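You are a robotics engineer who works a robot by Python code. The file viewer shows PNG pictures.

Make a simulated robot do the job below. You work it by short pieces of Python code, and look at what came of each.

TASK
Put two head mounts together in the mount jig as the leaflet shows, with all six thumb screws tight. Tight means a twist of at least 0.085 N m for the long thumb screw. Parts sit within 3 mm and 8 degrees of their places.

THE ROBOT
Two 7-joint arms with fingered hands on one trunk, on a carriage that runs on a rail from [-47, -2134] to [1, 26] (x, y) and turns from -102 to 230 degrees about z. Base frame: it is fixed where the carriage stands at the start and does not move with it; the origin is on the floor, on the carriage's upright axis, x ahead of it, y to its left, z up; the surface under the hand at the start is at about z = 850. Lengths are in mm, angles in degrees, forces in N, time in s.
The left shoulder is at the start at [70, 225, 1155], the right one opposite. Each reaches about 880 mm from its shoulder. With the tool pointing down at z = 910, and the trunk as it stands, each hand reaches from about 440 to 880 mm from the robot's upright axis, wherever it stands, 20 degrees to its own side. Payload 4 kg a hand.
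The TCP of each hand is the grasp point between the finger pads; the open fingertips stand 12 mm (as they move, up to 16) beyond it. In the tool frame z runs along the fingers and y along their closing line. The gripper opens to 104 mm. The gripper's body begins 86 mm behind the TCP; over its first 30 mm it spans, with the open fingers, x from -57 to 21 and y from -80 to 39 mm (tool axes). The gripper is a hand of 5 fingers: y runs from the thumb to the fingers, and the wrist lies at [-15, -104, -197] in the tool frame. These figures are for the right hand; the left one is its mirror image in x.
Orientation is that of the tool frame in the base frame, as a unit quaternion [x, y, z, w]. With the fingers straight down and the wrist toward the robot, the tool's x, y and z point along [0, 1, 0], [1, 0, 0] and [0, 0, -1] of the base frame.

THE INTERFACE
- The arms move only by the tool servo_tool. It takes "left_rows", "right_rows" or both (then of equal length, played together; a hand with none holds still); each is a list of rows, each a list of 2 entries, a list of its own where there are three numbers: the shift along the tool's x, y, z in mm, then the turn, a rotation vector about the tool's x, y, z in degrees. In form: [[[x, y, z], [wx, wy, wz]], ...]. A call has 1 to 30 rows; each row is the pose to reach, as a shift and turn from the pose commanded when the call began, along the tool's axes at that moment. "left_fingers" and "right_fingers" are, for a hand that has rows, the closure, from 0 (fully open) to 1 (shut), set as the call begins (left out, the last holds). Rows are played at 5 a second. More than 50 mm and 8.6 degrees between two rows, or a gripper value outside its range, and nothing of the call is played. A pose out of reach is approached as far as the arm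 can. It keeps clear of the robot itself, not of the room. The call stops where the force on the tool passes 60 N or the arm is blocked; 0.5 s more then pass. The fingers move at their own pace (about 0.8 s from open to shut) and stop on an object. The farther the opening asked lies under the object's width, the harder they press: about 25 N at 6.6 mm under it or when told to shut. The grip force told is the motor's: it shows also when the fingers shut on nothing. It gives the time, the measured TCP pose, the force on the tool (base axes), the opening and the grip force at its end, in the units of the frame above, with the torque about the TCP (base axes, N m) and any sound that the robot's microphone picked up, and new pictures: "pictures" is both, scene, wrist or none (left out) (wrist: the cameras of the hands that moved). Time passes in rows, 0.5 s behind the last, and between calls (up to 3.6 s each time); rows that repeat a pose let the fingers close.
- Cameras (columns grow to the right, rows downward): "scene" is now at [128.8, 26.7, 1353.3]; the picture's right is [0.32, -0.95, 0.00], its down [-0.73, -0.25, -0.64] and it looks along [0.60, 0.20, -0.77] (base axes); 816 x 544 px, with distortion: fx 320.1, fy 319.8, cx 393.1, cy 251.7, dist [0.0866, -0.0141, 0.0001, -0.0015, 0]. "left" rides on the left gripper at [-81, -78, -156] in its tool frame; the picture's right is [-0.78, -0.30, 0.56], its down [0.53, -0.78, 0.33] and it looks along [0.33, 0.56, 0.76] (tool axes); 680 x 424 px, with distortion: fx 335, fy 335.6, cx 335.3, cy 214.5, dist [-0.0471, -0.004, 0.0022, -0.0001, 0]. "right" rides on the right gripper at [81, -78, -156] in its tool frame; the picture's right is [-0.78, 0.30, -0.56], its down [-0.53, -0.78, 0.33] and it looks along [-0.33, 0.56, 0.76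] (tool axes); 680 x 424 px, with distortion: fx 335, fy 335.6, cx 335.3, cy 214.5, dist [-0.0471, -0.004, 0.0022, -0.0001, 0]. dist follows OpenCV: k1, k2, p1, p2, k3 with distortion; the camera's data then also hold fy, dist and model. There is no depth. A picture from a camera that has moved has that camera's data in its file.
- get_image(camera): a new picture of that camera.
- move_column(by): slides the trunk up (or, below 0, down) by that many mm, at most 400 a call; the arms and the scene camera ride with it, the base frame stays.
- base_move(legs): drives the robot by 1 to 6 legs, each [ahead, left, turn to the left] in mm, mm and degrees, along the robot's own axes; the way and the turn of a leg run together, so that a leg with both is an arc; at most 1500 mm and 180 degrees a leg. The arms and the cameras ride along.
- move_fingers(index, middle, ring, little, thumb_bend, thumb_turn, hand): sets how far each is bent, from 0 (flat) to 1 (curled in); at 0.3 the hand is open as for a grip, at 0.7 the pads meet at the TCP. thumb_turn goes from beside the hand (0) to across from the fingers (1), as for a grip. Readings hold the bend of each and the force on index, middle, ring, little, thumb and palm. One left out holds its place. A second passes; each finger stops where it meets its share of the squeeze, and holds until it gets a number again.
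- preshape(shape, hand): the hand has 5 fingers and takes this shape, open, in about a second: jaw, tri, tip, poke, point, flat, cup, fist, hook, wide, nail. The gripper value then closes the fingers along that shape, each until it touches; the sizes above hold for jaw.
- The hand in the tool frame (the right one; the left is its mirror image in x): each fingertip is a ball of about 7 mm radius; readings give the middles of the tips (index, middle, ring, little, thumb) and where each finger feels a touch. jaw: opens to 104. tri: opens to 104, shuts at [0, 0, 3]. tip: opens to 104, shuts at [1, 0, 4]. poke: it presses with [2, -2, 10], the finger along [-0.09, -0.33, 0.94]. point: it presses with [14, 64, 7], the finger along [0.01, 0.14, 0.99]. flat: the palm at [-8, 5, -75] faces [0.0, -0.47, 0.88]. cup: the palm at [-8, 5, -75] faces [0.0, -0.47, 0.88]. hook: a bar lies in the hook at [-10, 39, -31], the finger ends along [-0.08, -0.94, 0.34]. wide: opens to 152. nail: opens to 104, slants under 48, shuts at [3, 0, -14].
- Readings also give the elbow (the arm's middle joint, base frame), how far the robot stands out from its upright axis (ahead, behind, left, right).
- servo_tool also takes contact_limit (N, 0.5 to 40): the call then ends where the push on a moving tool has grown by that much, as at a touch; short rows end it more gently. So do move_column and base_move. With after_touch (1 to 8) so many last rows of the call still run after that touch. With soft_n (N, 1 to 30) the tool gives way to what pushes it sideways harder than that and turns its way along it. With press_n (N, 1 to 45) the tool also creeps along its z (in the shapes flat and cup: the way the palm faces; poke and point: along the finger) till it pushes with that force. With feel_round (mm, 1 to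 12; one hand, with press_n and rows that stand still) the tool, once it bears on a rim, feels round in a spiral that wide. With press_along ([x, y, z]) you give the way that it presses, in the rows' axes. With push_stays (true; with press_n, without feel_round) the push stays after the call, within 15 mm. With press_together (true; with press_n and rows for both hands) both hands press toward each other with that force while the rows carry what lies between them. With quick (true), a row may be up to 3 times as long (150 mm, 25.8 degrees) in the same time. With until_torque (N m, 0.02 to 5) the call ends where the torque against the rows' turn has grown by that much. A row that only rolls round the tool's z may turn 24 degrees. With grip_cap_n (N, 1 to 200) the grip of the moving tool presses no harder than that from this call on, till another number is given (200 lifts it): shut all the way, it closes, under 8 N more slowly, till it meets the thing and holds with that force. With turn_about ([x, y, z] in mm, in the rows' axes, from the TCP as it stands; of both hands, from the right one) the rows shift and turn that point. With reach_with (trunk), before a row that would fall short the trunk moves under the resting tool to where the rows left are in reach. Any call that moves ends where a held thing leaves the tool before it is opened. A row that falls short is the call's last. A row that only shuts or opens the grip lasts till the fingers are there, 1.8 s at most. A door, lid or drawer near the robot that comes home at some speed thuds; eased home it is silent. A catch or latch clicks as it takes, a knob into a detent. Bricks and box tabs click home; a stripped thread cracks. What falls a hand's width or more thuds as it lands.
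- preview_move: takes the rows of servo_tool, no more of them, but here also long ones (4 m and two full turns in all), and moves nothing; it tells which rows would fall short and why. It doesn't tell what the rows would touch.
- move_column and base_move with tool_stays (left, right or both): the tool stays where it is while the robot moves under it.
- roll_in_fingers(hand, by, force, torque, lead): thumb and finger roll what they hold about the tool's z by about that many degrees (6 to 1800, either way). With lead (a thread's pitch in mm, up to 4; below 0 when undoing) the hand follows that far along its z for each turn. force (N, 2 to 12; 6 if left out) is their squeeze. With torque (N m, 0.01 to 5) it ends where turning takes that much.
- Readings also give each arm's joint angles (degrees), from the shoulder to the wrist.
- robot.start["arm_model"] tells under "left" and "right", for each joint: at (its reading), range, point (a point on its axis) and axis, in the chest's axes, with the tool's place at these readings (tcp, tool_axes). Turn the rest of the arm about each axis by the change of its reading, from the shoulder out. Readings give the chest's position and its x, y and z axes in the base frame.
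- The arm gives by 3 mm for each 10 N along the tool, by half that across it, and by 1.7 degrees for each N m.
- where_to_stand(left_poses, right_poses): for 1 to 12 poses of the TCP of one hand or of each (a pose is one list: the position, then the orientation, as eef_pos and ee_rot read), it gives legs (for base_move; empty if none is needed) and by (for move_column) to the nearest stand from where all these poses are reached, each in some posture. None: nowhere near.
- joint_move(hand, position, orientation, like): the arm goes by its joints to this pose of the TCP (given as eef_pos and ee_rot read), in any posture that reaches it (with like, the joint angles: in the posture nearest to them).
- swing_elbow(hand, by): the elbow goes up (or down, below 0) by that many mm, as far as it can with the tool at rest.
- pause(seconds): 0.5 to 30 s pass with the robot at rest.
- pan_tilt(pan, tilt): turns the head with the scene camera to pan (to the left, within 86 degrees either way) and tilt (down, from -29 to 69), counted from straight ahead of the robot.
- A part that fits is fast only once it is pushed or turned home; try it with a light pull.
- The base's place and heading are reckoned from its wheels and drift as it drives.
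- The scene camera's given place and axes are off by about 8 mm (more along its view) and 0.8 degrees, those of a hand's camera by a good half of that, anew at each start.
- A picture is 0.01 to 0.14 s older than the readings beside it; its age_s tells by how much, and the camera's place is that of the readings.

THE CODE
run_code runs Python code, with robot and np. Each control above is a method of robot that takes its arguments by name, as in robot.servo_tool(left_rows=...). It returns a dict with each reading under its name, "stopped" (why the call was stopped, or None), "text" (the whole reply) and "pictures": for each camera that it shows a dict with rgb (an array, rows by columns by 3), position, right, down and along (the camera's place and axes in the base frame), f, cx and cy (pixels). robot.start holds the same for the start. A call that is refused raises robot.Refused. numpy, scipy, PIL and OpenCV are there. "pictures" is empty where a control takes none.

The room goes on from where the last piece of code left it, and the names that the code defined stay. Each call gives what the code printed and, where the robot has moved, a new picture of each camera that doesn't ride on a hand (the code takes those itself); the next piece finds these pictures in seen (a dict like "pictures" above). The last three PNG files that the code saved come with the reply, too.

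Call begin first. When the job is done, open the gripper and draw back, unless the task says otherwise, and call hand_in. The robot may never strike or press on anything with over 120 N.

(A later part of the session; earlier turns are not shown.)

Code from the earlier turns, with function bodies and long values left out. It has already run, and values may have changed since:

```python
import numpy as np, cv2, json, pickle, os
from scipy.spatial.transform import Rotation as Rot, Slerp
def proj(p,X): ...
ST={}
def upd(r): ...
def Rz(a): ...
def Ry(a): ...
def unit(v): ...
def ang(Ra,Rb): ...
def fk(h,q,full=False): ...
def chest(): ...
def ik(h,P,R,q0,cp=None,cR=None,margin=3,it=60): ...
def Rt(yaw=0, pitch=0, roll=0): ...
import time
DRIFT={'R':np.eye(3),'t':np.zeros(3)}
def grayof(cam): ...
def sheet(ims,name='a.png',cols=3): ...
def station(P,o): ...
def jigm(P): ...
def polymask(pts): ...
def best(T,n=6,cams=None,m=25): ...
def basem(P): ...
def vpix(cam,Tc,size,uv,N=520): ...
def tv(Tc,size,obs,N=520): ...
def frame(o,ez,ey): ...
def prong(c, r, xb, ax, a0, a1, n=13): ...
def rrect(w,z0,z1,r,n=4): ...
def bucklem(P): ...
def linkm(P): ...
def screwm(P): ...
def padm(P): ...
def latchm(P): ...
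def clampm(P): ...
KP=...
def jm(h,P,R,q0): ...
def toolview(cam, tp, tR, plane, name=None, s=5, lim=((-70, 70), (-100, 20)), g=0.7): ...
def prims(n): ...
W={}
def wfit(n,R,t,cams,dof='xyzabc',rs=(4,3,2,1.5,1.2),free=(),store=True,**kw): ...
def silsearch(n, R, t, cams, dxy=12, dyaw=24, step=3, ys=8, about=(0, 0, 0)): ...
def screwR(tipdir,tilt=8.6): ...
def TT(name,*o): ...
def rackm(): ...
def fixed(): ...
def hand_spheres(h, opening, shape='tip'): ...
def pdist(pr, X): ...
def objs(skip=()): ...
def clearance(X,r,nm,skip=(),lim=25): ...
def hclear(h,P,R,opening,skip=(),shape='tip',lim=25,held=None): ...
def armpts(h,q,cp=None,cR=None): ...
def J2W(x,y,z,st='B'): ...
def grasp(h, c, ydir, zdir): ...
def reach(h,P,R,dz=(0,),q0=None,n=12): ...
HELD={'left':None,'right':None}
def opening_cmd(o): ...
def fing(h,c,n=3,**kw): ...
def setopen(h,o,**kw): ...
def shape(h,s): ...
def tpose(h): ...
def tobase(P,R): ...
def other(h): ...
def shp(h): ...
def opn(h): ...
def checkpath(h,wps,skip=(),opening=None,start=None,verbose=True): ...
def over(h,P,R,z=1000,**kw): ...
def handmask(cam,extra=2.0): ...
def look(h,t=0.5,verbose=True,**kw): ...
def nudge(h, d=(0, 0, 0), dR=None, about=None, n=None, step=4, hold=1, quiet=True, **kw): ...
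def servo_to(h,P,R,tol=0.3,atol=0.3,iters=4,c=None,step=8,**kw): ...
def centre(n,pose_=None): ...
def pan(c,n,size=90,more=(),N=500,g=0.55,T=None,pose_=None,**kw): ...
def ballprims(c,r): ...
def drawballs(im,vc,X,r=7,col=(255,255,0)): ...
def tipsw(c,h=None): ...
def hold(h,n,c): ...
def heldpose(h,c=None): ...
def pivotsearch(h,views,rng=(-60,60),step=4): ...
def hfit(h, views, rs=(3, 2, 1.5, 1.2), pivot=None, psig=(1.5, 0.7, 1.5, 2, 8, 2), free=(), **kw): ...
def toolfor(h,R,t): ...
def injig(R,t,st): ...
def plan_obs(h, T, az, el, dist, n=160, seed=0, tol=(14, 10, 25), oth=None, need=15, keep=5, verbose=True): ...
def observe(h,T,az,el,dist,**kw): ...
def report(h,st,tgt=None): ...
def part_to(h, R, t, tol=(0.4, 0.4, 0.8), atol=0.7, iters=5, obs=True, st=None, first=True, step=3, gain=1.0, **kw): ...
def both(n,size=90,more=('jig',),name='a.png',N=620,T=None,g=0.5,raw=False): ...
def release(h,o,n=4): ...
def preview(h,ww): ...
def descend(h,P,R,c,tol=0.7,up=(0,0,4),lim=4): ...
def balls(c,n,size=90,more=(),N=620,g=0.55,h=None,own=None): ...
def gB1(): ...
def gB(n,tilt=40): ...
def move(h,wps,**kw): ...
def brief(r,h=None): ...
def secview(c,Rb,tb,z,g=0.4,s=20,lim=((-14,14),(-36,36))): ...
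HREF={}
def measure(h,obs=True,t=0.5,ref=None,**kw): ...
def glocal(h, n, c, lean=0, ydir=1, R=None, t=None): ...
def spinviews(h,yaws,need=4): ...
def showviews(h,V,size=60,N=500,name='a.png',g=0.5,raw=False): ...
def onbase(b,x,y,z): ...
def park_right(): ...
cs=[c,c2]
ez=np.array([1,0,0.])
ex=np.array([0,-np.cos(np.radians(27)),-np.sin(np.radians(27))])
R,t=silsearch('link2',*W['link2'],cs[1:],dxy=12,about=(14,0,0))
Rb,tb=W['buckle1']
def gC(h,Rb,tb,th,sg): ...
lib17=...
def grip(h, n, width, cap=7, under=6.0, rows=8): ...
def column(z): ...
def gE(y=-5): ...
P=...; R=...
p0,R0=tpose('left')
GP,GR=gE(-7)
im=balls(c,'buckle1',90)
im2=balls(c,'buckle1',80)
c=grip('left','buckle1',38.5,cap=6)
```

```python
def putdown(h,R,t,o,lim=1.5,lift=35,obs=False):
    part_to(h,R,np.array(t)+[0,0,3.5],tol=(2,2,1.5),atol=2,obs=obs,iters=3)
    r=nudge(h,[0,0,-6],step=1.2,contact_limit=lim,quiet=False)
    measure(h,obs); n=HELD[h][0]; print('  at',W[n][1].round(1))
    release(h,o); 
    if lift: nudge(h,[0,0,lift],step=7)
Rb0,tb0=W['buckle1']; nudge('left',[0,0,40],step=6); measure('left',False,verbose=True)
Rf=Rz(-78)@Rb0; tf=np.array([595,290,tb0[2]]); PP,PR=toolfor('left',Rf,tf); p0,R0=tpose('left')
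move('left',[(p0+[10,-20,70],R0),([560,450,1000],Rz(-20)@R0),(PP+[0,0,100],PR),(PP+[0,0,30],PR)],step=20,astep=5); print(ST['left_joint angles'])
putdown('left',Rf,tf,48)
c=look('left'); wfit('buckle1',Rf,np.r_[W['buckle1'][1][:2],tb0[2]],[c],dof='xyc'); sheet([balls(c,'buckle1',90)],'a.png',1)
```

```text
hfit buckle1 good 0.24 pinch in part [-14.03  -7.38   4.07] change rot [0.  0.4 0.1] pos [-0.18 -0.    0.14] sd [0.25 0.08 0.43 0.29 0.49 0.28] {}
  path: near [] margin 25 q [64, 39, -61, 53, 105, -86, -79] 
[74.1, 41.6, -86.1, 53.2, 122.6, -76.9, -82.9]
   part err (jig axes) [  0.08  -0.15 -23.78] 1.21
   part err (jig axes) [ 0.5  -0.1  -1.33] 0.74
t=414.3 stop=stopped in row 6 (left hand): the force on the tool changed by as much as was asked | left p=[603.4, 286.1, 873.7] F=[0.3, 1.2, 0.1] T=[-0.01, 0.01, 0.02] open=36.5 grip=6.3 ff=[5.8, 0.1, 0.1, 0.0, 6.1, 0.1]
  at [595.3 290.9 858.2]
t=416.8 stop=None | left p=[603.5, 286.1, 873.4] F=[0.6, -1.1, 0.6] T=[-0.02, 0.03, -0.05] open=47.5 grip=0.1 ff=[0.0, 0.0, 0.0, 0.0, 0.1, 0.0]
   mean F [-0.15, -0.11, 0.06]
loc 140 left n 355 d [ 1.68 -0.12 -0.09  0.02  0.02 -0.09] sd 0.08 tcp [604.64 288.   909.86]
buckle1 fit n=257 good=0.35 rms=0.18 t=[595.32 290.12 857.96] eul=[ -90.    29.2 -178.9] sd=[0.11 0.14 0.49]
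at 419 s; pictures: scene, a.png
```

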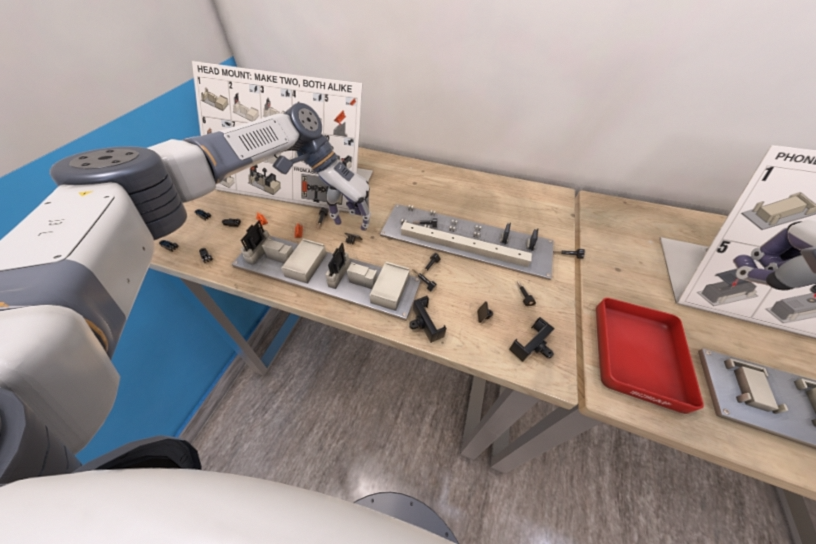

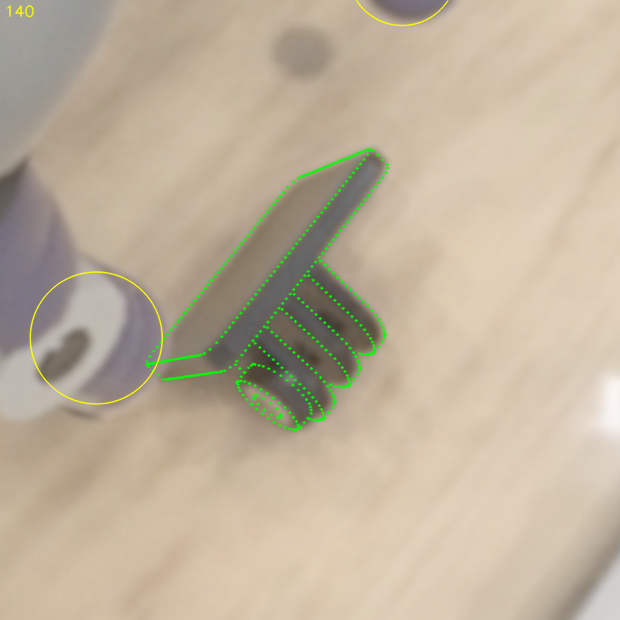

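```python
Rb,tb=W['buckle1']; c_b=c
def gC(h,Rb,tb,th,y=-3,z=16.5):
    a=np.radians(th); return grasp(h,tb+Rb@[-13.2,y,z],-Rb[:,0],Rb@[0,np.cos(a),-np.sin(a)])
for th in (15,25,35,45):
    P,R=gC('left',Rb,tb,th); print(th,P.round(),hclear('left',P,R,15)[:6]); reach('left',P,R,(0,),n=6)
    for yaw in (180,-150,-120):
        Ru=Rz(yaw)@Ry(14.2); P,R=gC('left',Ru,np.array([595,290,863.]),th); print('    put',yaw,hclear('left',P,R,15,skip=('buckle1',))[:4]); reach('left',P,R,(0,),n=5)
```

```text
15 [604. 273. 870.] [(-16.2, 'wrist', 'base2'), (1.3, 'thumb', 'buckle1'), (2.2, 'thumb', 'table'), (6.0, 'index', 'buckle1'), (6.0, 'palm', 'base2'), (11.2, 'thumb3', 'jig')]
   dz 0 [([4, 4, -2, 106, -18, -45, 9], 27, [111, 249, 902])]
    put 180 [(-45.9, 'wrist', 'jig'), (-43.1, 'wrist', 'base1'), (-15.6, 'wrist', 'table'), (-6.8, 'wrist', 'latch1')]
   dz 0 [([70, 8, 132, 53, -27, -107, -67], 8, [379, 284, 1110])]
    put -150 [(-35.9, 'wrist', 'jig'), (-17.4, 'palm', 'jig'), (-15.6, 'wrist', 'table'), (-13.1, 'thumb3', 'jig')]
   dz 0 [([72, -8, 133, 84, 1, -102, -68], 13, [388, 191, 1124])]
    put -120 [(-32.2, 'palm', 'jig'), (-32.1, 'wrist', 'jig'), (-15.3, 'little', 'jig'), (-13.4, 'ring', 'jig')]
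   dz 0 [([-7, 9, 5, 98, -42, -7, 121], 32, [51, 279, 904])]
25 [605. 272. 870.] [(1.4, 'thumb', 'buckle1'), (1.9, 'wrist', 'base2'), (2.1, 'thumb', 'table'), (6.0, 'index', 'buckle1'), (8.2, 'palm', 'base2'), (10.1, 'wrist', 'jig')]
   dz 0 [([4, 3, -7, 104, -36, -47, 17], 26, [116, 238, 902])]
    put 180 [(-49.3, 'wrist', 'base1'), (-35.0, 'wrist', 'jig'), (8.8, 'little', 'table'), (10.7, 'palm', 'latch1')]
   dz 0 [([76, 4, 133, 64, -33, -103, -76], 12, [394, 264, 1144])]
    put -150 [(-25.2, 'wrist', 'jig'), (-14.7, 'palm', 'jig'), (-5.3, 'thumb3', 'jig'), (-1.4, 'thumb2', 'jig')]
   dz 0 [([78, -10, 134, 91, -4, -97, -75], 13, [397, 177, 1156])]
    put -120 [(-23.0, 'palm', 'jig'), (-21.0, 'little', 'jig'), (-15.2, 'wrist', 'jig'), (-10.1, 'ring', 'jig')]
   dz 0 [([-5, 25, -11, 103, -41, -31, 130], 41, [63, 367, 930])]
35 [605. 272. 869.] [(-1.8, 'cam', 'jig'), (1.5, 'thumb', 'buckle1'), (2.1, 'thumb', 'table'), (4.2, 'cam', 'clamp1'), (5.3, 'wrist', 'jig'), (6.0, 'index', 'buckle1')]
   dz 0 [([6, 0, -10, 100, -52, -50, 22], 23, [123, 223, 903])]
    put 180 [(-43.0, 'wrist', 'base1'), (-8.6, 'wrist', 'jig'), (15.1, 'thumb3', 'jig'), (16.6, 'thumb2', 'jig')]
   dz 0 [([80, 0, 131, 74, -34, -99, -83], 16, [403, 238, 1169])]
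    put -150 [(-7.6, 'palm', 'jig'), (-2.0, 'wrist', 'jig'), (4.6, 'thumb3', 'jig'), (6.8, 'thumb2', 'jig')]
   dz 0 [([8, 54, -31, 97, -12, -11, 123], 47, [116, 495, 1037]), ([83, -14, 135, 97, -7, -89, -80], 9, [399, 158, 1184])]
    put -120 [(-11.9, 'little', 'jig'), (-9.6, 'wrist', 'base2'), (-4.3, 'palm', 'jig'), (-4.0, 'ring', 'jig')]
   dz 0 [([4, 40, -28, 107, -31, -51, 132], 37, [107, 436, 975])]
45 [605. 272. 869.] [(-7.9, 'cam', 'jig'), (-6.8, 'wrist', 'jig'), (-4.8, 'cam', 'screw4'), (1.5, 'cam', 'table'), (1.5, 'thumb', 'buckle1'), (1.6, 'cam', 'clamp1')]
   dz 0 [([6, -10, -4, 94, -72, -45, 23], 13, [126, 162, 910])]
    put 180 [(-10.0, 'wrist', 'base1'), (17.0, 'thumb3', 'jig'), (17.9, 'wrist', 'jig'), (18.5, 'thumb2', 'jig')]
   dz 0 [([84, -5, 129, 82, -34, -94, -89], 18, [406, 208, 1189])]
    put -150 [(9.2, 'palm', 'jig'), (14.7, 'thumb3', 'jig'), (16.2, 'thumb2', 'jig'), (18.8, 'ring', 'jig')]
   dz 0 [([25, 63, -54, 102, -13, -26, 131], 41, [152, 520, 1092]), ([88, -17, 136, 102, -8, -80, -86], 6, [398, 137, 1211])]
    put -120 [(-12.9, 'wrist', 'base2'), (-5.3, 'little', 'jig'), (2.3, 'thumb3', 'base2'), (3.0, 'ring', 'jig')]
   dz 0 []
at 419 s; pictures: none, as the robot has not moved
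```

```python
lib18 = r'''
SEEDS={'left':[[50,60,-60,90,50,-60,30],[55,40,-70,70,100,-70,-90],[70,30,-100,75,30,-80,130],[10,30,0,90,0,-70,0],[75,10,130,70,-50,-90,-80],[10,50,-30,110,-20,-50,130],[-10,40,-20,120,0,-60,-130]]}
SEEDS['right']=SEEDS['left']
def bestq(h,P,R,cp=None,cR=None,seeds=None,need=8):
    Pb,Rb_=tobase(P,R); out=[]
    for s in (seeds or [ST[h+'_joint angles']]+SEEDS[h]):
        q,e,a,m=ik(h,Pb,Rb_,s,cp,cR,it=35)
        if e>1 or a>0.5: continue
        X,ra,na=armpts(h,q,cp,cR); c0=chest()[0] if cp is None else cp; c1=chest()[1] if cR is None else cR; L=(X[5:]-c0)@c1
        if ((L[:,0]<150)&(np.abs(L[:,1])<200)).any(): continue
        if clearance(X@DRIFT['R'].T+DRIFT['t'],ra,na,lim=need): continue
        out.append((round(m),q.round().astype(int).tolist()))
    return sorted(out,key=lambda o:-o[0])
def minclear(h,P,R,o,skip=(),tips=True):
    c=hclear(h,P,R,o,skip); c=[x for x in c if tips or x[1] not in('thumb','index')]; return c[0] if c else (25,)
'''
open('lib18.py','w').write(lib18); exec(lib18)
def gC(h,Rb,tb,th,sg=1,y=-4,z=16.5):
    a=np.radians(th); return grasp(h,tb+Rb@[-13.2,y,z],sg*Rb[:,0],Rb@[0,np.cos(a),-np.sin(a)])
for h in ('left','right'):
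  for th in (25,40):
    P,R=gC(h,Rb,tb,th); print(h,th,minclear(h,P,R,15,tips=False),bestq(h,P,R)[:2])
    for yaw in (180,-135,-90,-45,0,90,135):
        Ru=Rz(yaw)@Ry(14.2); P,R=gC(h,Ru,np.array([595,200,863.]),th); mc=minclear(h,P,R,15,skip=('buckle1',))
        if mc[0]>5: print('    put',yaw,mc,bestq(h,P,R)[:2])
```

```text
left 25 (7.9, 'index2', 'table') [(25, [81, 27, -106, 68, 83, -90, -122]), (22, [78, 27, -99, 68, 78, -93, -122])]
    put 0 (15.4, 'thumb3', 'jig') [(19, [29, -3, -34, 78, -48, -96, -8]), (14, [80, 11, -119, 78, 39, -101, 49])]
    put 90 (15.3, 'thumb3', 'rack') []
    put 135 (6.7, 'wrist', 'leaf') []
left 40 (4.5, 'ring', 'table') [(19, [81, 17, -111, 57, 82, -96, -114]), (16, [78, 18, -105, 57, 77, -99, -114])]
    put 180 (20.8, 'index', 'table') [(10, [68, 27, -75, 34, 118, -103, 162]), (6, [82, -2, 127, 34, -98, -109, 128])]
    put -45 (13.5, 'thumb3', 'jig') [(37, [66, 41, -95, 107, 14, -72, 17]), (37, [53, 40, -78, 107, 10, -75, 6])]
    put 0 (20.8, 'index', 'table') [(21, [82, 18, -114, 83, 44, -94, 54]), (18, [79, 19, -108, 83, 40, -97, 51])]
    put 90 (20.8, 'index', 'table') []
    put 135 (20.8, 'index', 'table') []
right 25 (1.7, 'palm', 'base2') []
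right 40 (4.9, 'index2', 'table') []
    put 180 (16.8, 'little', 'table') []
    put 0 (16.8, 'little', 'table') [(30, [59, 7, -83, 72, 45, -35, 97]), (30, [63, 7, -89, 72, 46, -32, 102])]
    put 135 (13.7, 'wrist', 'leaf') []
at 419 s; pictures: none, as the robot has not moved
```

```python
def jpath(h,qa,qb,n,lift=None):
    cp,cR=chest(); out=[]
    for t in np.linspace(0,1,n+1)[1:-1]:
        p,R=fk(h,np.array(qa)*(1-t)+np.array(qb)*t); out.append(DRIFT['R']@cR@R)
    return out
TH=34
GP,GR=gC('left',Rb,tb,TH); print(hclear('left',GP,GR,15)[:6])
Ru=Rz(-55)@Ry(14.2); P,R=gC('left',Ru,np.array([600,195,863.]),TH); print(hclear('left',P,R,15,skip=('buckle1',))[:4],bestq('left',P,R)[:1])
nudge('left',[0,0,50],step=10); setopen('left',16)
up=-GR[:,2]*0.5+[0,0,0.6]; up=unit(Rb@[0,-1,0.25])
print(up,[minclear('left',GP+up*d,GR,16) for d in (0,5,10,15,20,30)])
move('left',[(GP+up*40+[0,0,50],GR),(GP+up*30,GR)],step=20,astep=6); print(ST['left_joint angles'])
c=look('left'); wfit('buckle1',*W['buckle1'],[c,c_b],rs=(2,1.5,1.2)); sheet([balls(c,'buckle1',90)],'a.png',1)
```

```text
[(1.4, 'index', 'buckle1'), (2.8, 'index', 'table'), (5.4, 'thumb', 'buckle1'), (7.2, 'index2', 'table'), (8.7, 'ring', 'table'), (11.7, 'index2', 'buckle1')]
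[(9.9, 'thumb3', 'jig'), (11.1, 'palm', 'jig'), (13.8, 'thumb2', 'jig'), (17.5, 'index3', 'jig')] [(35, [60, 44, -91, 109, 5, -64, 8])]
[-0.47 -0.25  0.85] [(1.4, 'index', 'buckle1'), (2.7, 'index', 'buckle1'), (5.4, 'index', 'buckle1'), (6.6, 'thumb', 'buckle1'), (8.7, 'index', 'buckle1'), (15.6, 'index', 'buckle1')]
  path: near [] margin 15 q [83, 24, -108, 69, 83, -97, -113] 
[83.8, 23.6, -108.9, 69.3, 83.0, -96.1, -112.4]
loc 141 left n 572 d [ 0.98  0.6  -0.16  0.11 -0.19  0.1 ] sd 0.07 tcp [589.72 265.96 895.56]
buckle1 fit n=496 good=0.37 rms=0.17 t=[595.34 290.2  858.14] eul=[ -90.6   29.  -179.2] sd=[0.1  0.08 0.27 0.73 0.36 0.43]
at 427 s; pictures: scene, a.png
```

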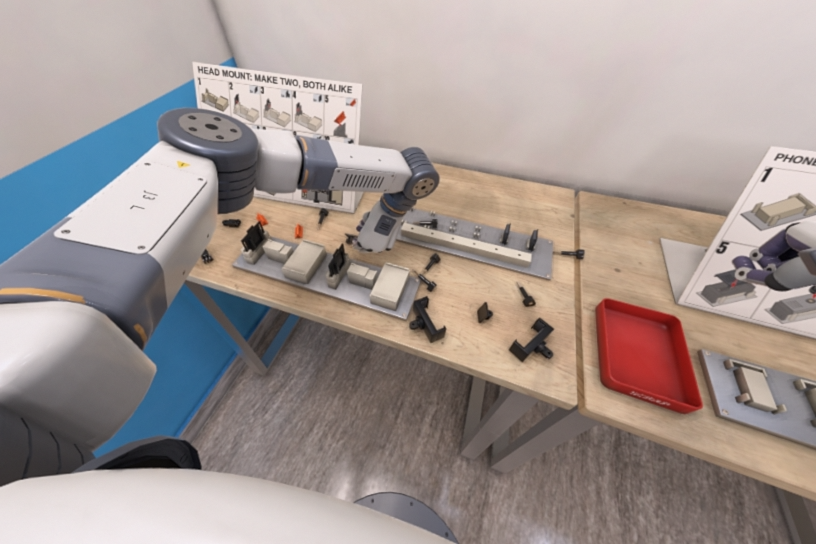

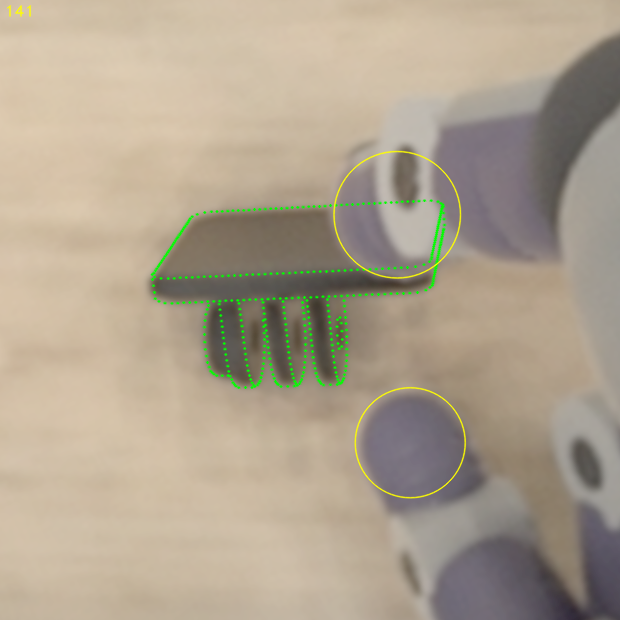

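```python
Rb,tb=W['buckle1']; GP,GR=gC('left',Rb,tb,TH,z=17.2)
c=servo_to('left',GP+up*18,GR,tol=1.2,atol=1,c=c)
c=descend('left',GP,GR,c,up=up*4); im=balls(c,'buckle1',70)
c=grip('left','buckle1',3.6,cap=5); im2=balls(c,'buckle1',70)
nudge('left',[0,0,30],step=5); measure('left',False,verbose=True,ref=False,pivot=(-30,30))
sheet([im,im2,balls(measure.c,'buckle1',70)],'a.png',3)
```

```text
servo 141 n 572 err [  5.61   0.79 -10.33] 0.63
   servo 142 n 539 err [-0.4   1.06 -0.73] 0.38
   servo 143 n 542 err [-0.39  0.92  0.06] 0.2
   servo 144 n 487 err [ 2.43  1.25 -3.72] 0.46
   servo 145 n 444 err [0.43 0.48 0.6 ] 0.45
   servo 146 n 481 err [-0.11 -0.68 -0.46] 0.38
   servo 147 n 488 err [-0.52  0.31 -0.57] 0.24
   servo end 148 [-0.52  0.31  0.64] 0.25
t=437.0 stop=None | left p=[603.7, 271.1, 869.0] F=[0.4, 0.2, 0.1] T=[0.01, -0.02, -0.01] open=0.1 grip=5.2 ff=[5.1, 0.0, 0.1, 0.0, 5.0, 0.0]
   mean F [-0.06, 0.06, -0.02]
   tips [-0.9, 5.5, 3.7] [0.0, -8.2, 3.2] ['left_touch: [[-1.5, 1.1, 4.1], -, -, -, [-1.3, -3.2, 4.8]]']
pivot 14.0 22.2
hfit buckle1 good 0.11 pinch in part [-12.87  -2.83  18.11] change rot [ 1.9 15.   0.1] pos [-0.6  -0.22  0.42] sd [0.79 0.55 1.04 1.07 3.52 1.06] {}
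at 439 s; pictures: scene, a.png
```

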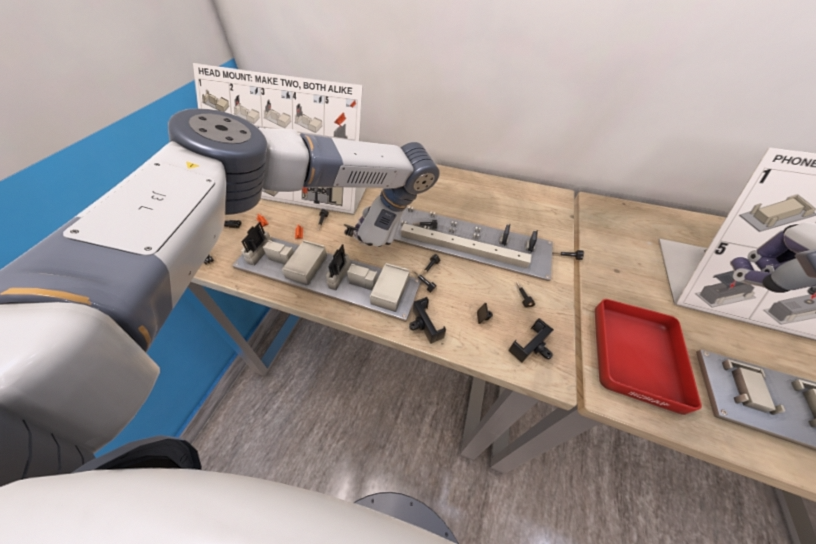

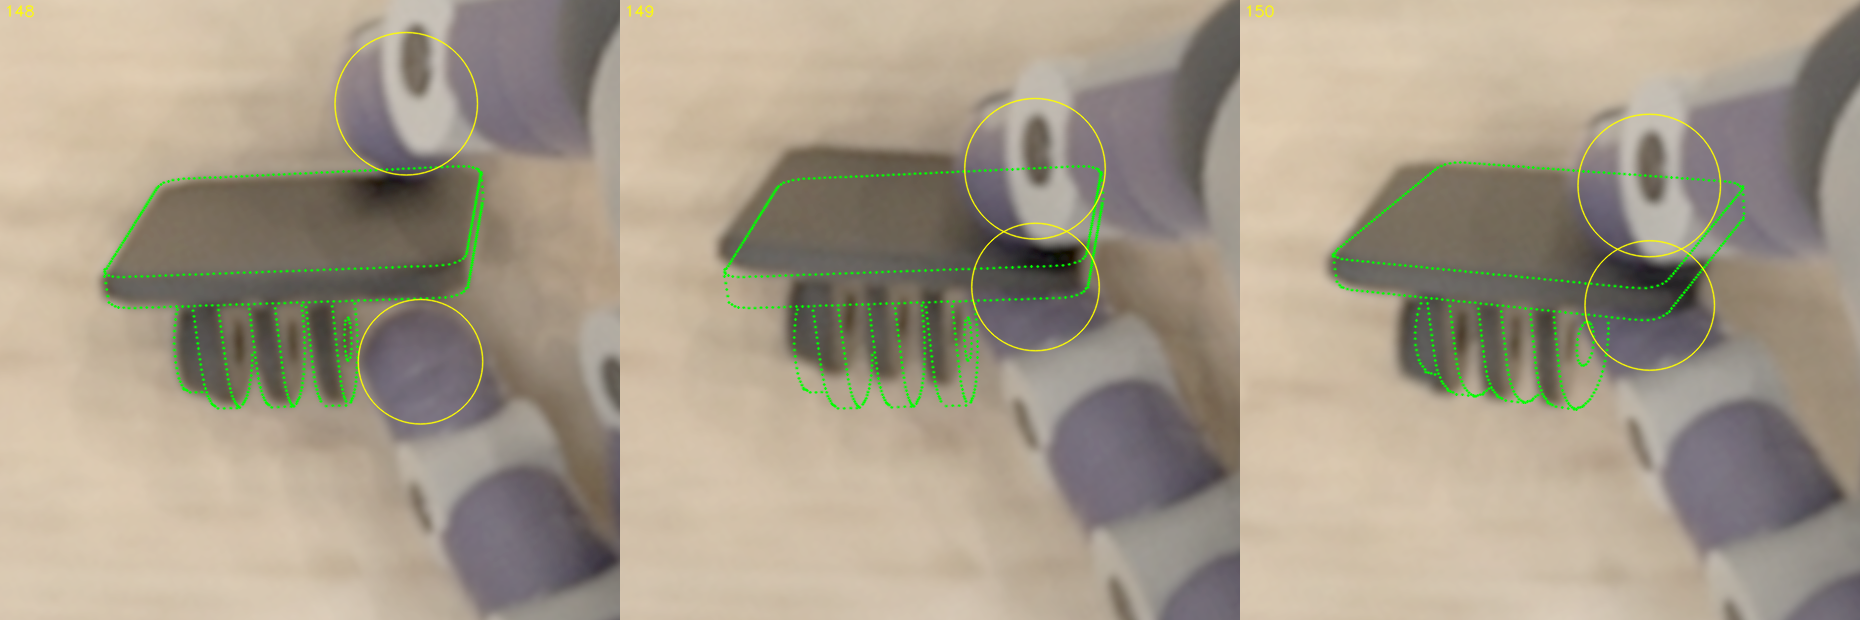

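```python
lib19 = r'''
def darkmap(c,kind):
    key='dm_'+kind
    if key not in c:
        g=grayof(c); l=g.mean(2)
        if kind=='latch': d=np.clip(((g[...,0]-g[...,2])/(g[...,0]+10)-0.5)/0.12,-1,1)
        else:
            ref=np.percentile(l,70); d=np.clip((0.6*ref-l)/(0.12*ref),-1,1)
        c[key]=np.where(c['mask'],0,d).astype(np.float32) if 'mask' in c else d.astype(np.float32)
    return c[key]
def silscore(pr,R,t,c,kind,S=2):
    V=np.concatenate([p.V for p in pr]); uv=proj(c,V@R.T+t)
    if uv.min()<-3000: return 0.
    u0,v0=np.maximum(np.floor(uv.min(0)).astype(int)-1,0); u1,v1=np.minimum(np.ceil(uv.max(0)).astype(int)+2,[680,424])
    if u1<=u0 or v1<=v0: return 0.
    m=np.zeros(((v1-v0)*S,(u1-u0)*S),np.uint8); k=0; Q=(((uv-[u0,v0]+0.5)*S-0.5)*16).astype(np.int32)
    for p in pr:
        cv2.fillConvexPoly(m,cv2.convexHull(Q[k:k+len(p.V)]),255,8,4); k+=len(p.V)
    m=cv2.resize(m,(u1-u0,v1-v0),interpolation=cv2.INTER_AREA)
    return float((m*darkmap(c,kind)[v0:v1,u0:u1]).sum()/255)
def cem(f,sig,iters=14,n=70,seed=0,prior=6.):
    rng=np.random.default_rng(seed); sig=np.array(sig,float); mu=np.zeros(len(sig)); C=np.eye(len(sig)); bx,bs=mu,f(mu*sig)
    for it in range(iters):
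        Z=rng.multivariate_normal(mu,C,n); s=np.array([f(z*sig)-prior*0.5*(z@z) for z in Z]); o=np.argsort(-s)[:max(8,n//6)]
        if s[o[0]]>bs: bx,bs=Z[o[0]],s[o[0]]
        D=Z[o]-mu; C=0.45*C+0.55*(D.T@D)/len(o)+1e-6*np.eye(len(sig)); mu=Z[o].mean(0)
    if f(mu*sig)-prior*0.5*(mu@mu)>bs-3: bx=mu
    return bx*sig
def hsearch(h,views,sig=(1.5,1,1.5,6,12,6),**kw):
    n,Rh,th=HELD[h]; kind=n.rstrip('0123456789'); pr=[p for p in prims(n) if p.tag not in('hole','m')]; c0=np.array([0,0,3.3])
    vs=[(v,v['tR'],v['tp']) if isinstance(v,dict) else (v[0],v[1]['tR'],v[1]['tp']) for v in views]
    def ps(x): Q=Rot.from_rotvec(np.radians(x[3:])).as_matrix(); return Q@Rh,c0+Q@(th-c0)+x[:3]
    def f(x): R,t=ps(x); return sum(silscore(pr,Rv@R,Rv@t+tv,c,kind) for c,Rv,tv in vs)
    x=cem(f,sig,**kw); print('hsearch',x.round(1),round(f(0*x)),'->',round(f(x))); HELD[h]=(n,)+ps(x)
def wsearch(n,cams,sig=(4,4,0.01,0.01,0.01,10),pose_=None,**kw):
    R0,t0=pose_ or W[n]; kind=n.rstrip('0123456789'); pr=[p for p in prims(n) if p.tag not in('hole','m')]; c0=centre(n,(R0,t0))
    def ps(x): Q=Rot.from_rotvec(np.radians(x[3:])).as_matrix(); return Q@R0,c0+Q@(t0-c0)+x[:3]
    def f(x): R,t=ps(x); return sum(silscore(pr,R,t,c,kind) for c in cams)
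    x=cem(f,sig,**kw); print('wsearch',n,x.round(1),round(f(0*x)),'->',round(f(x))); W[n]=ps(x); return W[n]
'''
open('lib19.py','w').write(lib19); exec(lib19)
HELD['left']=HREF['left']; c=measure.c
t0=time.time(); hsearch('left',[c]); print(time.time()-t0); hfit('left',[c],verbose=True,rs=(2,1.5,1.2),psig=(1,1,1,3,3,3),silonly=False); HREF['left']=HELD['left']
sheet([balls(c,'buckle1',70)],'a.png',1)
```

```text
hsearch [ 0.8 -0.2  1.8  3.   3.7  4.1] 1127 -> 1584
0.9545385837554932
hfit buckle1 good 0.45 pinch in part [-12.99  -4.71  17.77] change rot [ 1.  -1.7  0.1] pos [-0.03  0.06 -0.25] sd [0.3  0.38 0.72 0.64 0.76 0.59] {}
at 439 s; pictures: a.png
```

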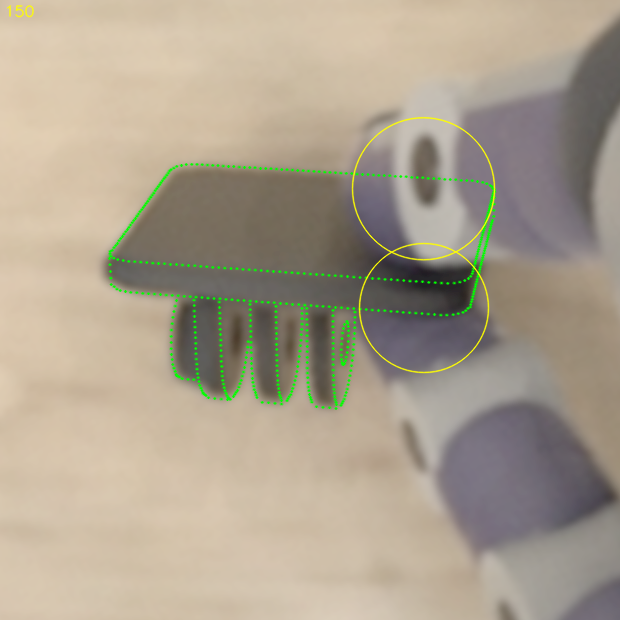

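```python
Ru=Rz(-55)@Ry(14.2); tu=np.array([600,195,863.]); PP,PR=toolfor('left',Ru,tu); p0,R0=tpose('left')
print(hclear('left',PP,PR,15,skip=('buckle1',))[:4]); qb=bestq('left',PP+[0,0,60],PR); print(qb[:2],ang(R0,PR))
Rm=jpath('left',ST['left_joint angles'],qb[0][1],3)
move('left',[(p0+[0,0,70],R0),([600,250,990],Rm[0]),([600,220,990],Rm[1]),(PP+[0,0,80],PR),(PP+[0,0,25],PR)],step=20,astep=6); print(ST['left_joint angles'])
c=look('left'); hsearch('left',[c],sig=(1,1,1,3,8,3)); hfit('left',[c],verbose=True,rs=(2,1.5,1.2),psig=(1,1,1,3,3,3),silonly=False); HREF['left']=HELD['left']
print(Rot.from_matrix(W['buckle1'][0]).as_euler('xyz',degrees=True),W['buckle1'][1])
sheet([balls(c,'buckle1',80)],'a.png',1)
```

```text
[(12.0, 'thumb3', 'jig'), (15.7, 'thumb2', 'jig'), (16.8, 'palm', 'jig'), (22.0, 'index3', 'jig')]
[(28, [58, 49, -80, 116, 10, -65, 3]), (28, [54, 48, -75, 116, 10, -65, 0])] 115.79180080591598
  path: near [] margin 15 q [52, 47, -79, 113, 5, -62, 4] 
[66.9, 47.4, -96.5, 112.8, 6.6, -61.0, 15.1]
loc 151 left n 12 d [-0.46  0.38  0.13 -0.01 -0.03  0.06] sd 0.38 tcp [589.49 196.34 912.16]
hsearch [-0.2 -0.2  1.1 -2.2  0.7 -0.4] 1512 -> 1542
hfit buckle1 good 0.48 pinch in part [-13.15  -5.38  17.93] change rot [ 2.3 -1.4  0.3] pos [ 0.45  0.43 -0.46] sd [0.3  0.38 0.75 0.6  0.72 0.59] {}
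[ -0.8   14.35 -55.11] [600.47 194.23 889.53]
at 446 s; pictures: scene, a.png
```

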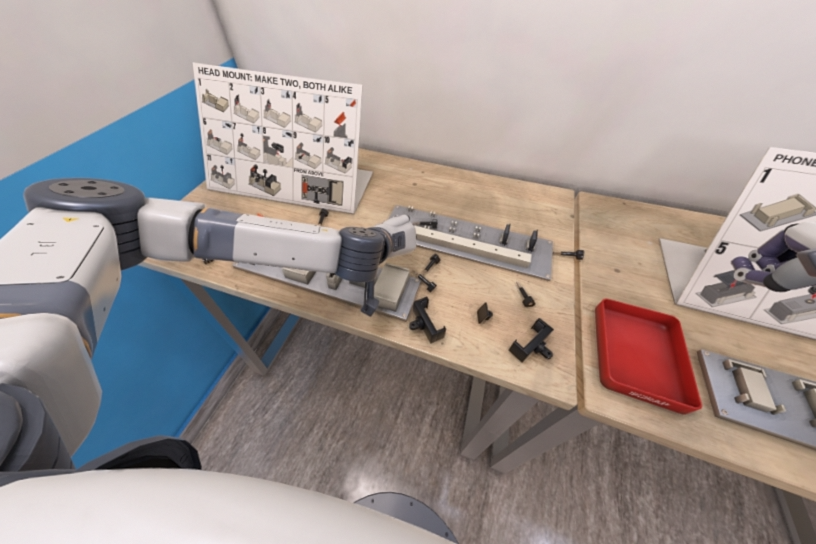

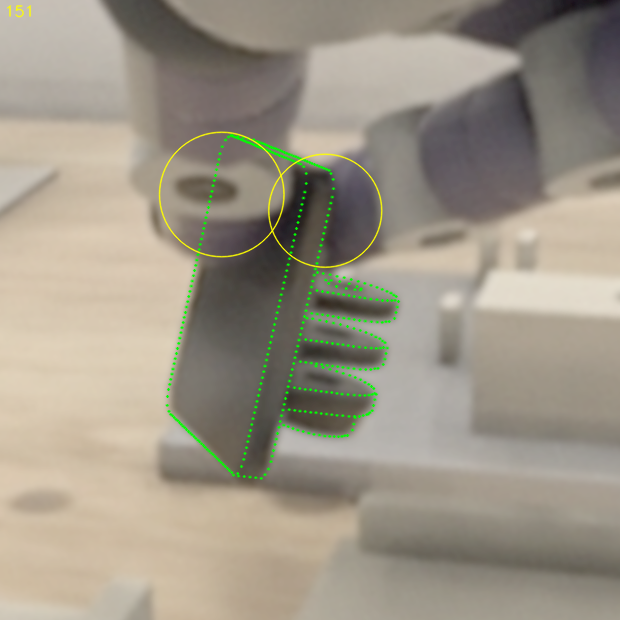

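```python
print(hclear('left',c['tp']-[0,0,27],c['tR'],18,skip=('buckle1',),lim=45)[:8])
r=nudge('left',[0,0,-22],step=4,contact_limit=3); measure('left',False,silonly=False); print(W['buckle1'][1])
r=nudge('left',[0,0,-(W['buckle1'][1][2]-863)-1.5],step=1.2,contact_limit=1.5,quiet=False); measure('left',False,silonly=False); print(W['buckle1'][1])
release('left',18,5)
c=look('left'); im=balls(c,'buckle1',80)
nudge('left',[0,0,40],step=6); c1_=look('left'); sheet([im,balls(c1_,'buckle1',90)],'a.png',2)
```

```text
[(11.9, 'thumb3', 'jig'), (15.5, 'thumb2', 'jig'), (16.8, 'palm', 'jig'), (21.9, 'index3', 'jig'), (23.1, 'index', 'table'), (27.5, 'index2', 'table'), (28.0, 'thumb', 'table'), (31.8, 'mid', 'jig')]
[600.11 195.55 868.25]
t=450.3 stop=stopped in row 7 (left hand): the force on the tool changed by as much as was asked | left p=[588.1, 197.7, 883.9] F=[-0.4, -0.1, 0.5] T=[0.01, -0.04, 0.01] open=0.1 grip=4.9 ff=[4.8, 0.0, 0.0, 0.0, 4.6, 0.0]
hfit buckle1 good 0.03 pinch in part [-13.15  -5.47  17.93] change rot [0. 1. 0.] pos [ 0.05 -0.    0.07] sd [0.68 0.08 0.6  0.29 2.08 0.3 ] {}
[599.63 195.38 862.65]
t=452.7 stop=None | left p=[588.3, 197.7, 883.8] F=[0.0, -0.2, 0.4] T=[0.0, -0.02, 0.01] open=18.9 grip=0.1 ff=[0.1, 0.0, 0.0, 0.1, 0.0, 0.0]
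   mean F [0.02, -0.04, 0.18]
loc 154 left n 0 d [0. 0. 0. 0. 0. 0.] sd 0.7 tcp [588.4  197.26 885.04]
loc 155 left n 56 d [ 0.26 -0.   -1.03 -0.01  0.02  0.01] sd 0.34 tcp [588.25 198.43 925.44]
at 456 s; pictures: scene, a.png
```

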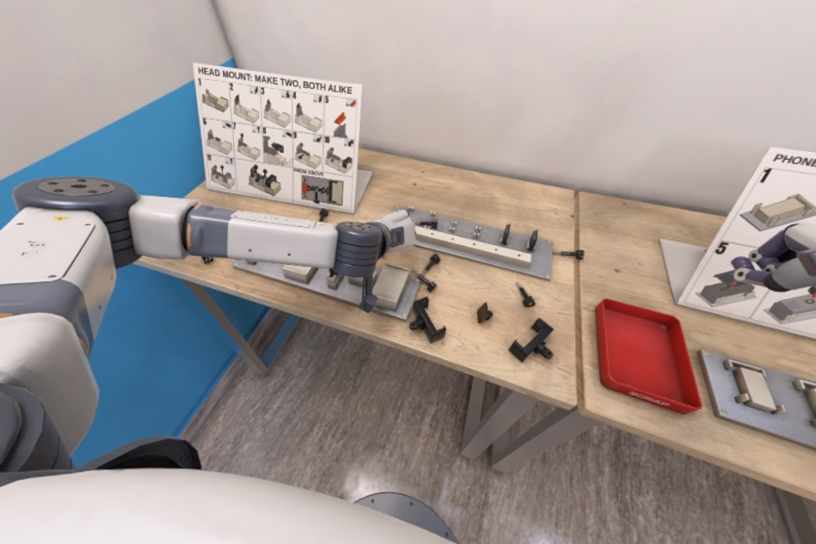

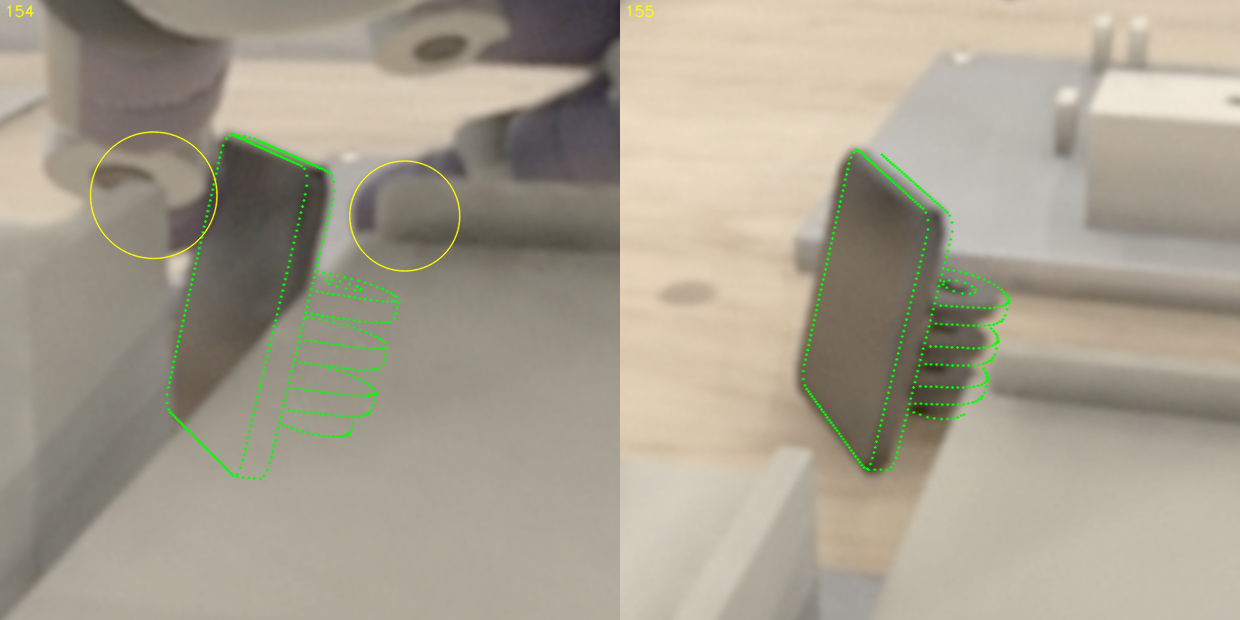

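```python
def gU(h,n,lean=0,**k): return glocal(h,n,(-13.1,0,16),lean,**k)
W['buckle1']=(Rz(-55)@Ry(14.2),np.r_[W['buckle1'][1][:2],863.0])
GP,GR=gU('left','buckle1'); setopen('left',39); p0,R0=tpose('left')
move('left',[(p0+[0,0,50],R0),(GP+[0,0,80],GR),(GP+[0,0,30],GR)],step=20,astep=6); print(ST['left_joint angles'])
c=look('left'); wsearch('buckle1',[c,c1_],sig=(2,2,0.01,0.01,0.01,4)); wfit('buckle1',*W['buckle1'],[c,c1_],rs=(2,1.5,1.2),psig=[2,2,0.2,0.5,0.5,4])
GP,GR=gU('left','buckle1'); print(hclear('left',GP,GR,39)[:4]); im=balls(c,'buckle1',80)
c=descend('left',GP,GR,c,tol=0.6); im2=balls(c,'buckle1',70)
c=grip('left','buckle1',29.4,cap=6); sheet([im,im2,balls(c,'buckle1',70)],'a.png',3)
```

```text
path: near [] margin 11 q [74, 31, -90, 91, 40, -99, 91] 
[56.9, 27.7, -66.0, 90.8, 22.2, -106.4, 77.2]
loc 156 left n 428 d [-0.48  1.43 -1.06  0.1  -0.03  0.05] sd 0.09 tcp [595.89 201.68 914.03]
wsearch buckle1 [-0.6  0.4 -0.  -0.   0.   4.9] 3715 -> 3931
buckle1 fit n=466 good=0.41 rms=0.17 t=[598.76 196.46 863.01] eul=[  0.1  14.5 -52.8] sd=[0.08 0.08 0.1  0.29 0.31 0.35]
[(4.7, 'thumb', 'buckle1'), (5.2, 'index', 'buckle1'), (15.1, 'index2', 'buckle1'), (17.3, 'thumb2', 'buckle1')]
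   servo 157 n 343 err [-0.39  0.39 -3.5 ] 0.4
   servo 158 n 338 err [ 0.09 -0.51 -0.61] 0.23
   servo 159 n 324 err [1.01 0.91 0.72] 0.21
   servo 160 n 329 err [-0.01  0.53 -0.44] 0.36
   servo end 161 [ 0.21 -0.42 -0.26] 0.41
t=471.8 stop=None | left p=[594.4, 202.8, 884.8] F=[-0.6, -0.4, -0.2] T=[-0.05, 0.01, 0.0] open=27.7 grip=5.9 ff=[5.5, 0.0, 0.0, 0.0, 5.5, 0.0]
   mean F [-0.22, 0.0, 0.26]
   tips [0.1, 19.6, 4.5] [0.7, -21.5, 2.6] ['left_touch: [[1.2, 14.6, 4.3], -, -, -, [0.1, -14.4, 3.0]]']
at 472 s; pictures: scene, a.png
```

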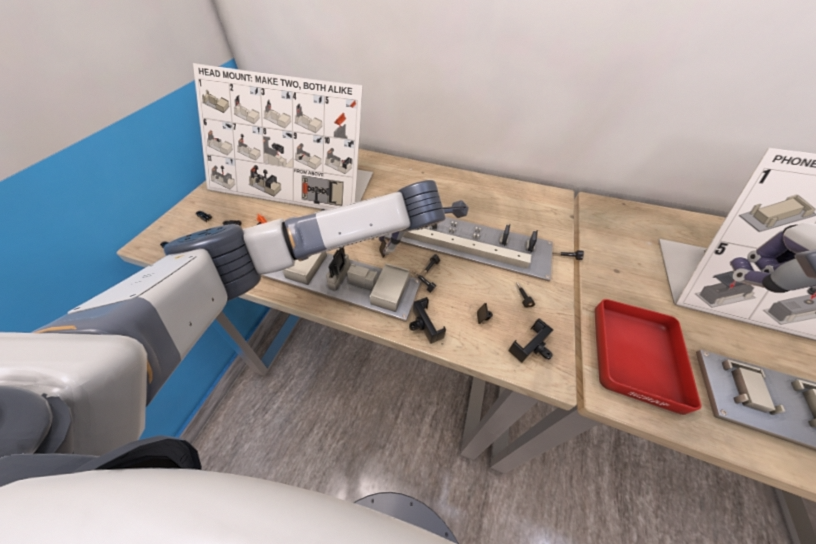

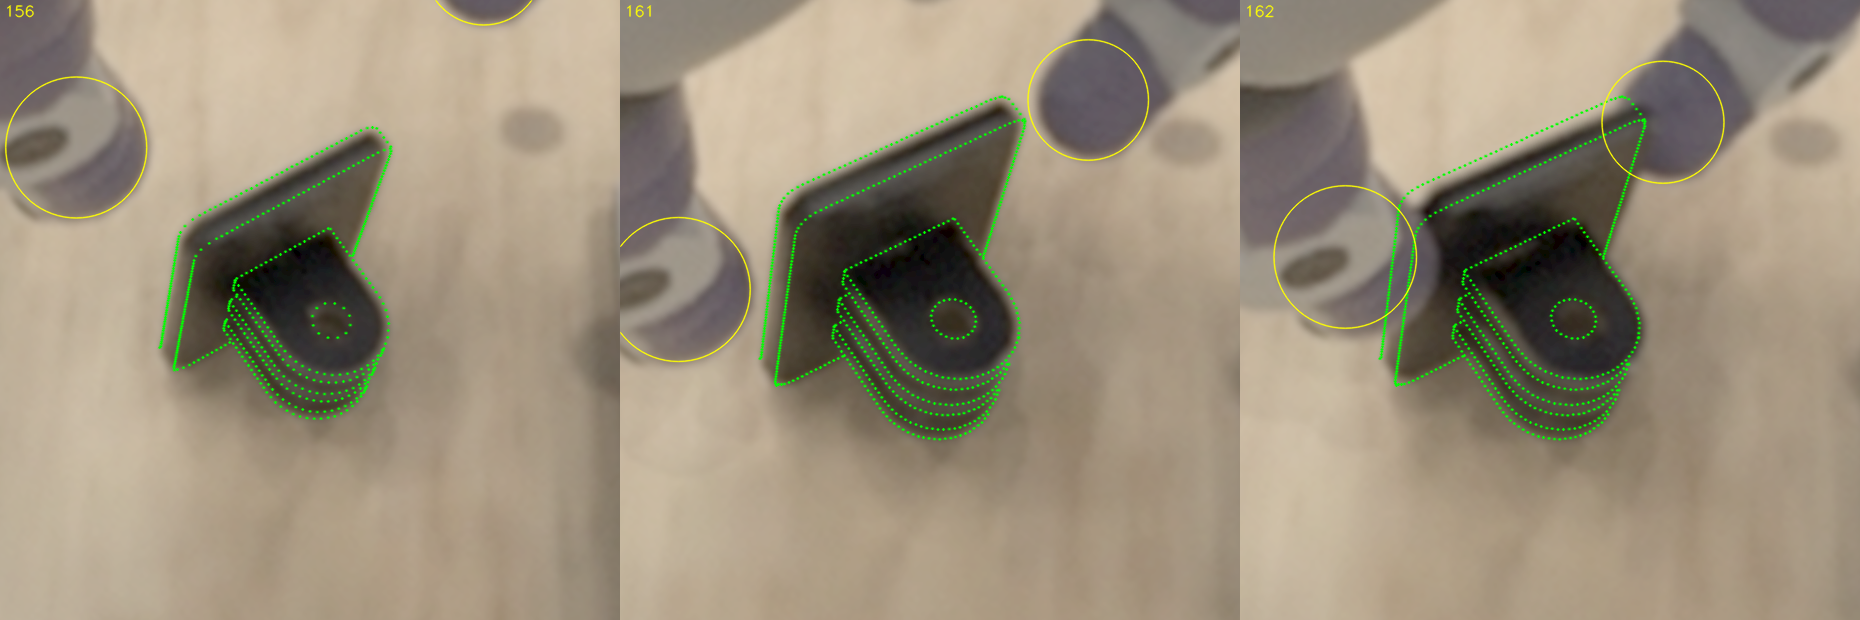

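```python
nudge('left',[0,0,40],step=6); measure('left',False,verbose=True,ref=False); HREF['left']=HELD['left']
PP,PR=toolfor('left',*onbase('base1',30,0,41+15.4+15)); p0,R0=tpose('left')
move('left',[(p0+[0,0,85],R0),([540,340,1020],PR),(PP+[0,0,45],PR)],step=20,astep=5)
move('left',(PP,PR),step=8)
PF,_=toolfor('left',*onbase('base1',17,0,42))
move('right',[([500,-100,1080],Rt(20,20)),([500,100,1040],Rt(40,25))])
cr=observe('right',J2W(4,0,80,'A'),55,18,265,tol=(22,12,35),oth=[(PF,PR)],n=500)
measure('left',verbose=True); report('left','A')
both('buckle1',80,more=('base1',))
```

```text
hfit buckle1 good 0.26 pinch in part [-14.51  -0.1   15.41] change rot [0.5 1.1 0.7] pos [-0.98  0.48 -0.65] sd [0.41 0.48 0.84 1.   0.48 0.56] {}
  path: near [] margin 5 q [63, 91, -68, 113, 72, -51, 28] 
  path: near [] margin 32 q [51, 90, -64, 111, 67, -44, 31] 
  path: near [] margin 8 q [66, 23, -79, 119, 21, -64, 59] 
  obs 1.25 [ 538.  358. 1033.] [70, -12, -96, 74, -21, -32, 54] 11 ((61, 20, 255), array([123., 133.]), 27) of 73
  obs 1.32 [529. 346. 950.] [60, -11, -93, 69, -20, -27, 66] 12 ((58, 12, 253), array([217., 133.]), 74) of 73
  path: near [] margin 11 q [62, -12, -87, 74, -19, -29, 38] 
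loc 164 right n 115 d [-0.38 -0.71  1.12  0.01  0.1   0.01] sd 0.32 tcp [ 535.21  356.6  1031.87]
hfit buckle1 good 0.19 pinch in part [-14.63  -0.2   14.97] change rot [0.6 1.3 0.6] pos [-0.15  0.12 -0.43] sd [0.16 0.25 0.18 0.94 0.71 0.59] {}
   buckle1 in jig A: pos [ 33.95  -2.1  106.8 ] rot [-0.7  2.8 -0.8]  nloc [470, 115]
at 490 s; pictures: scene, a.png
```

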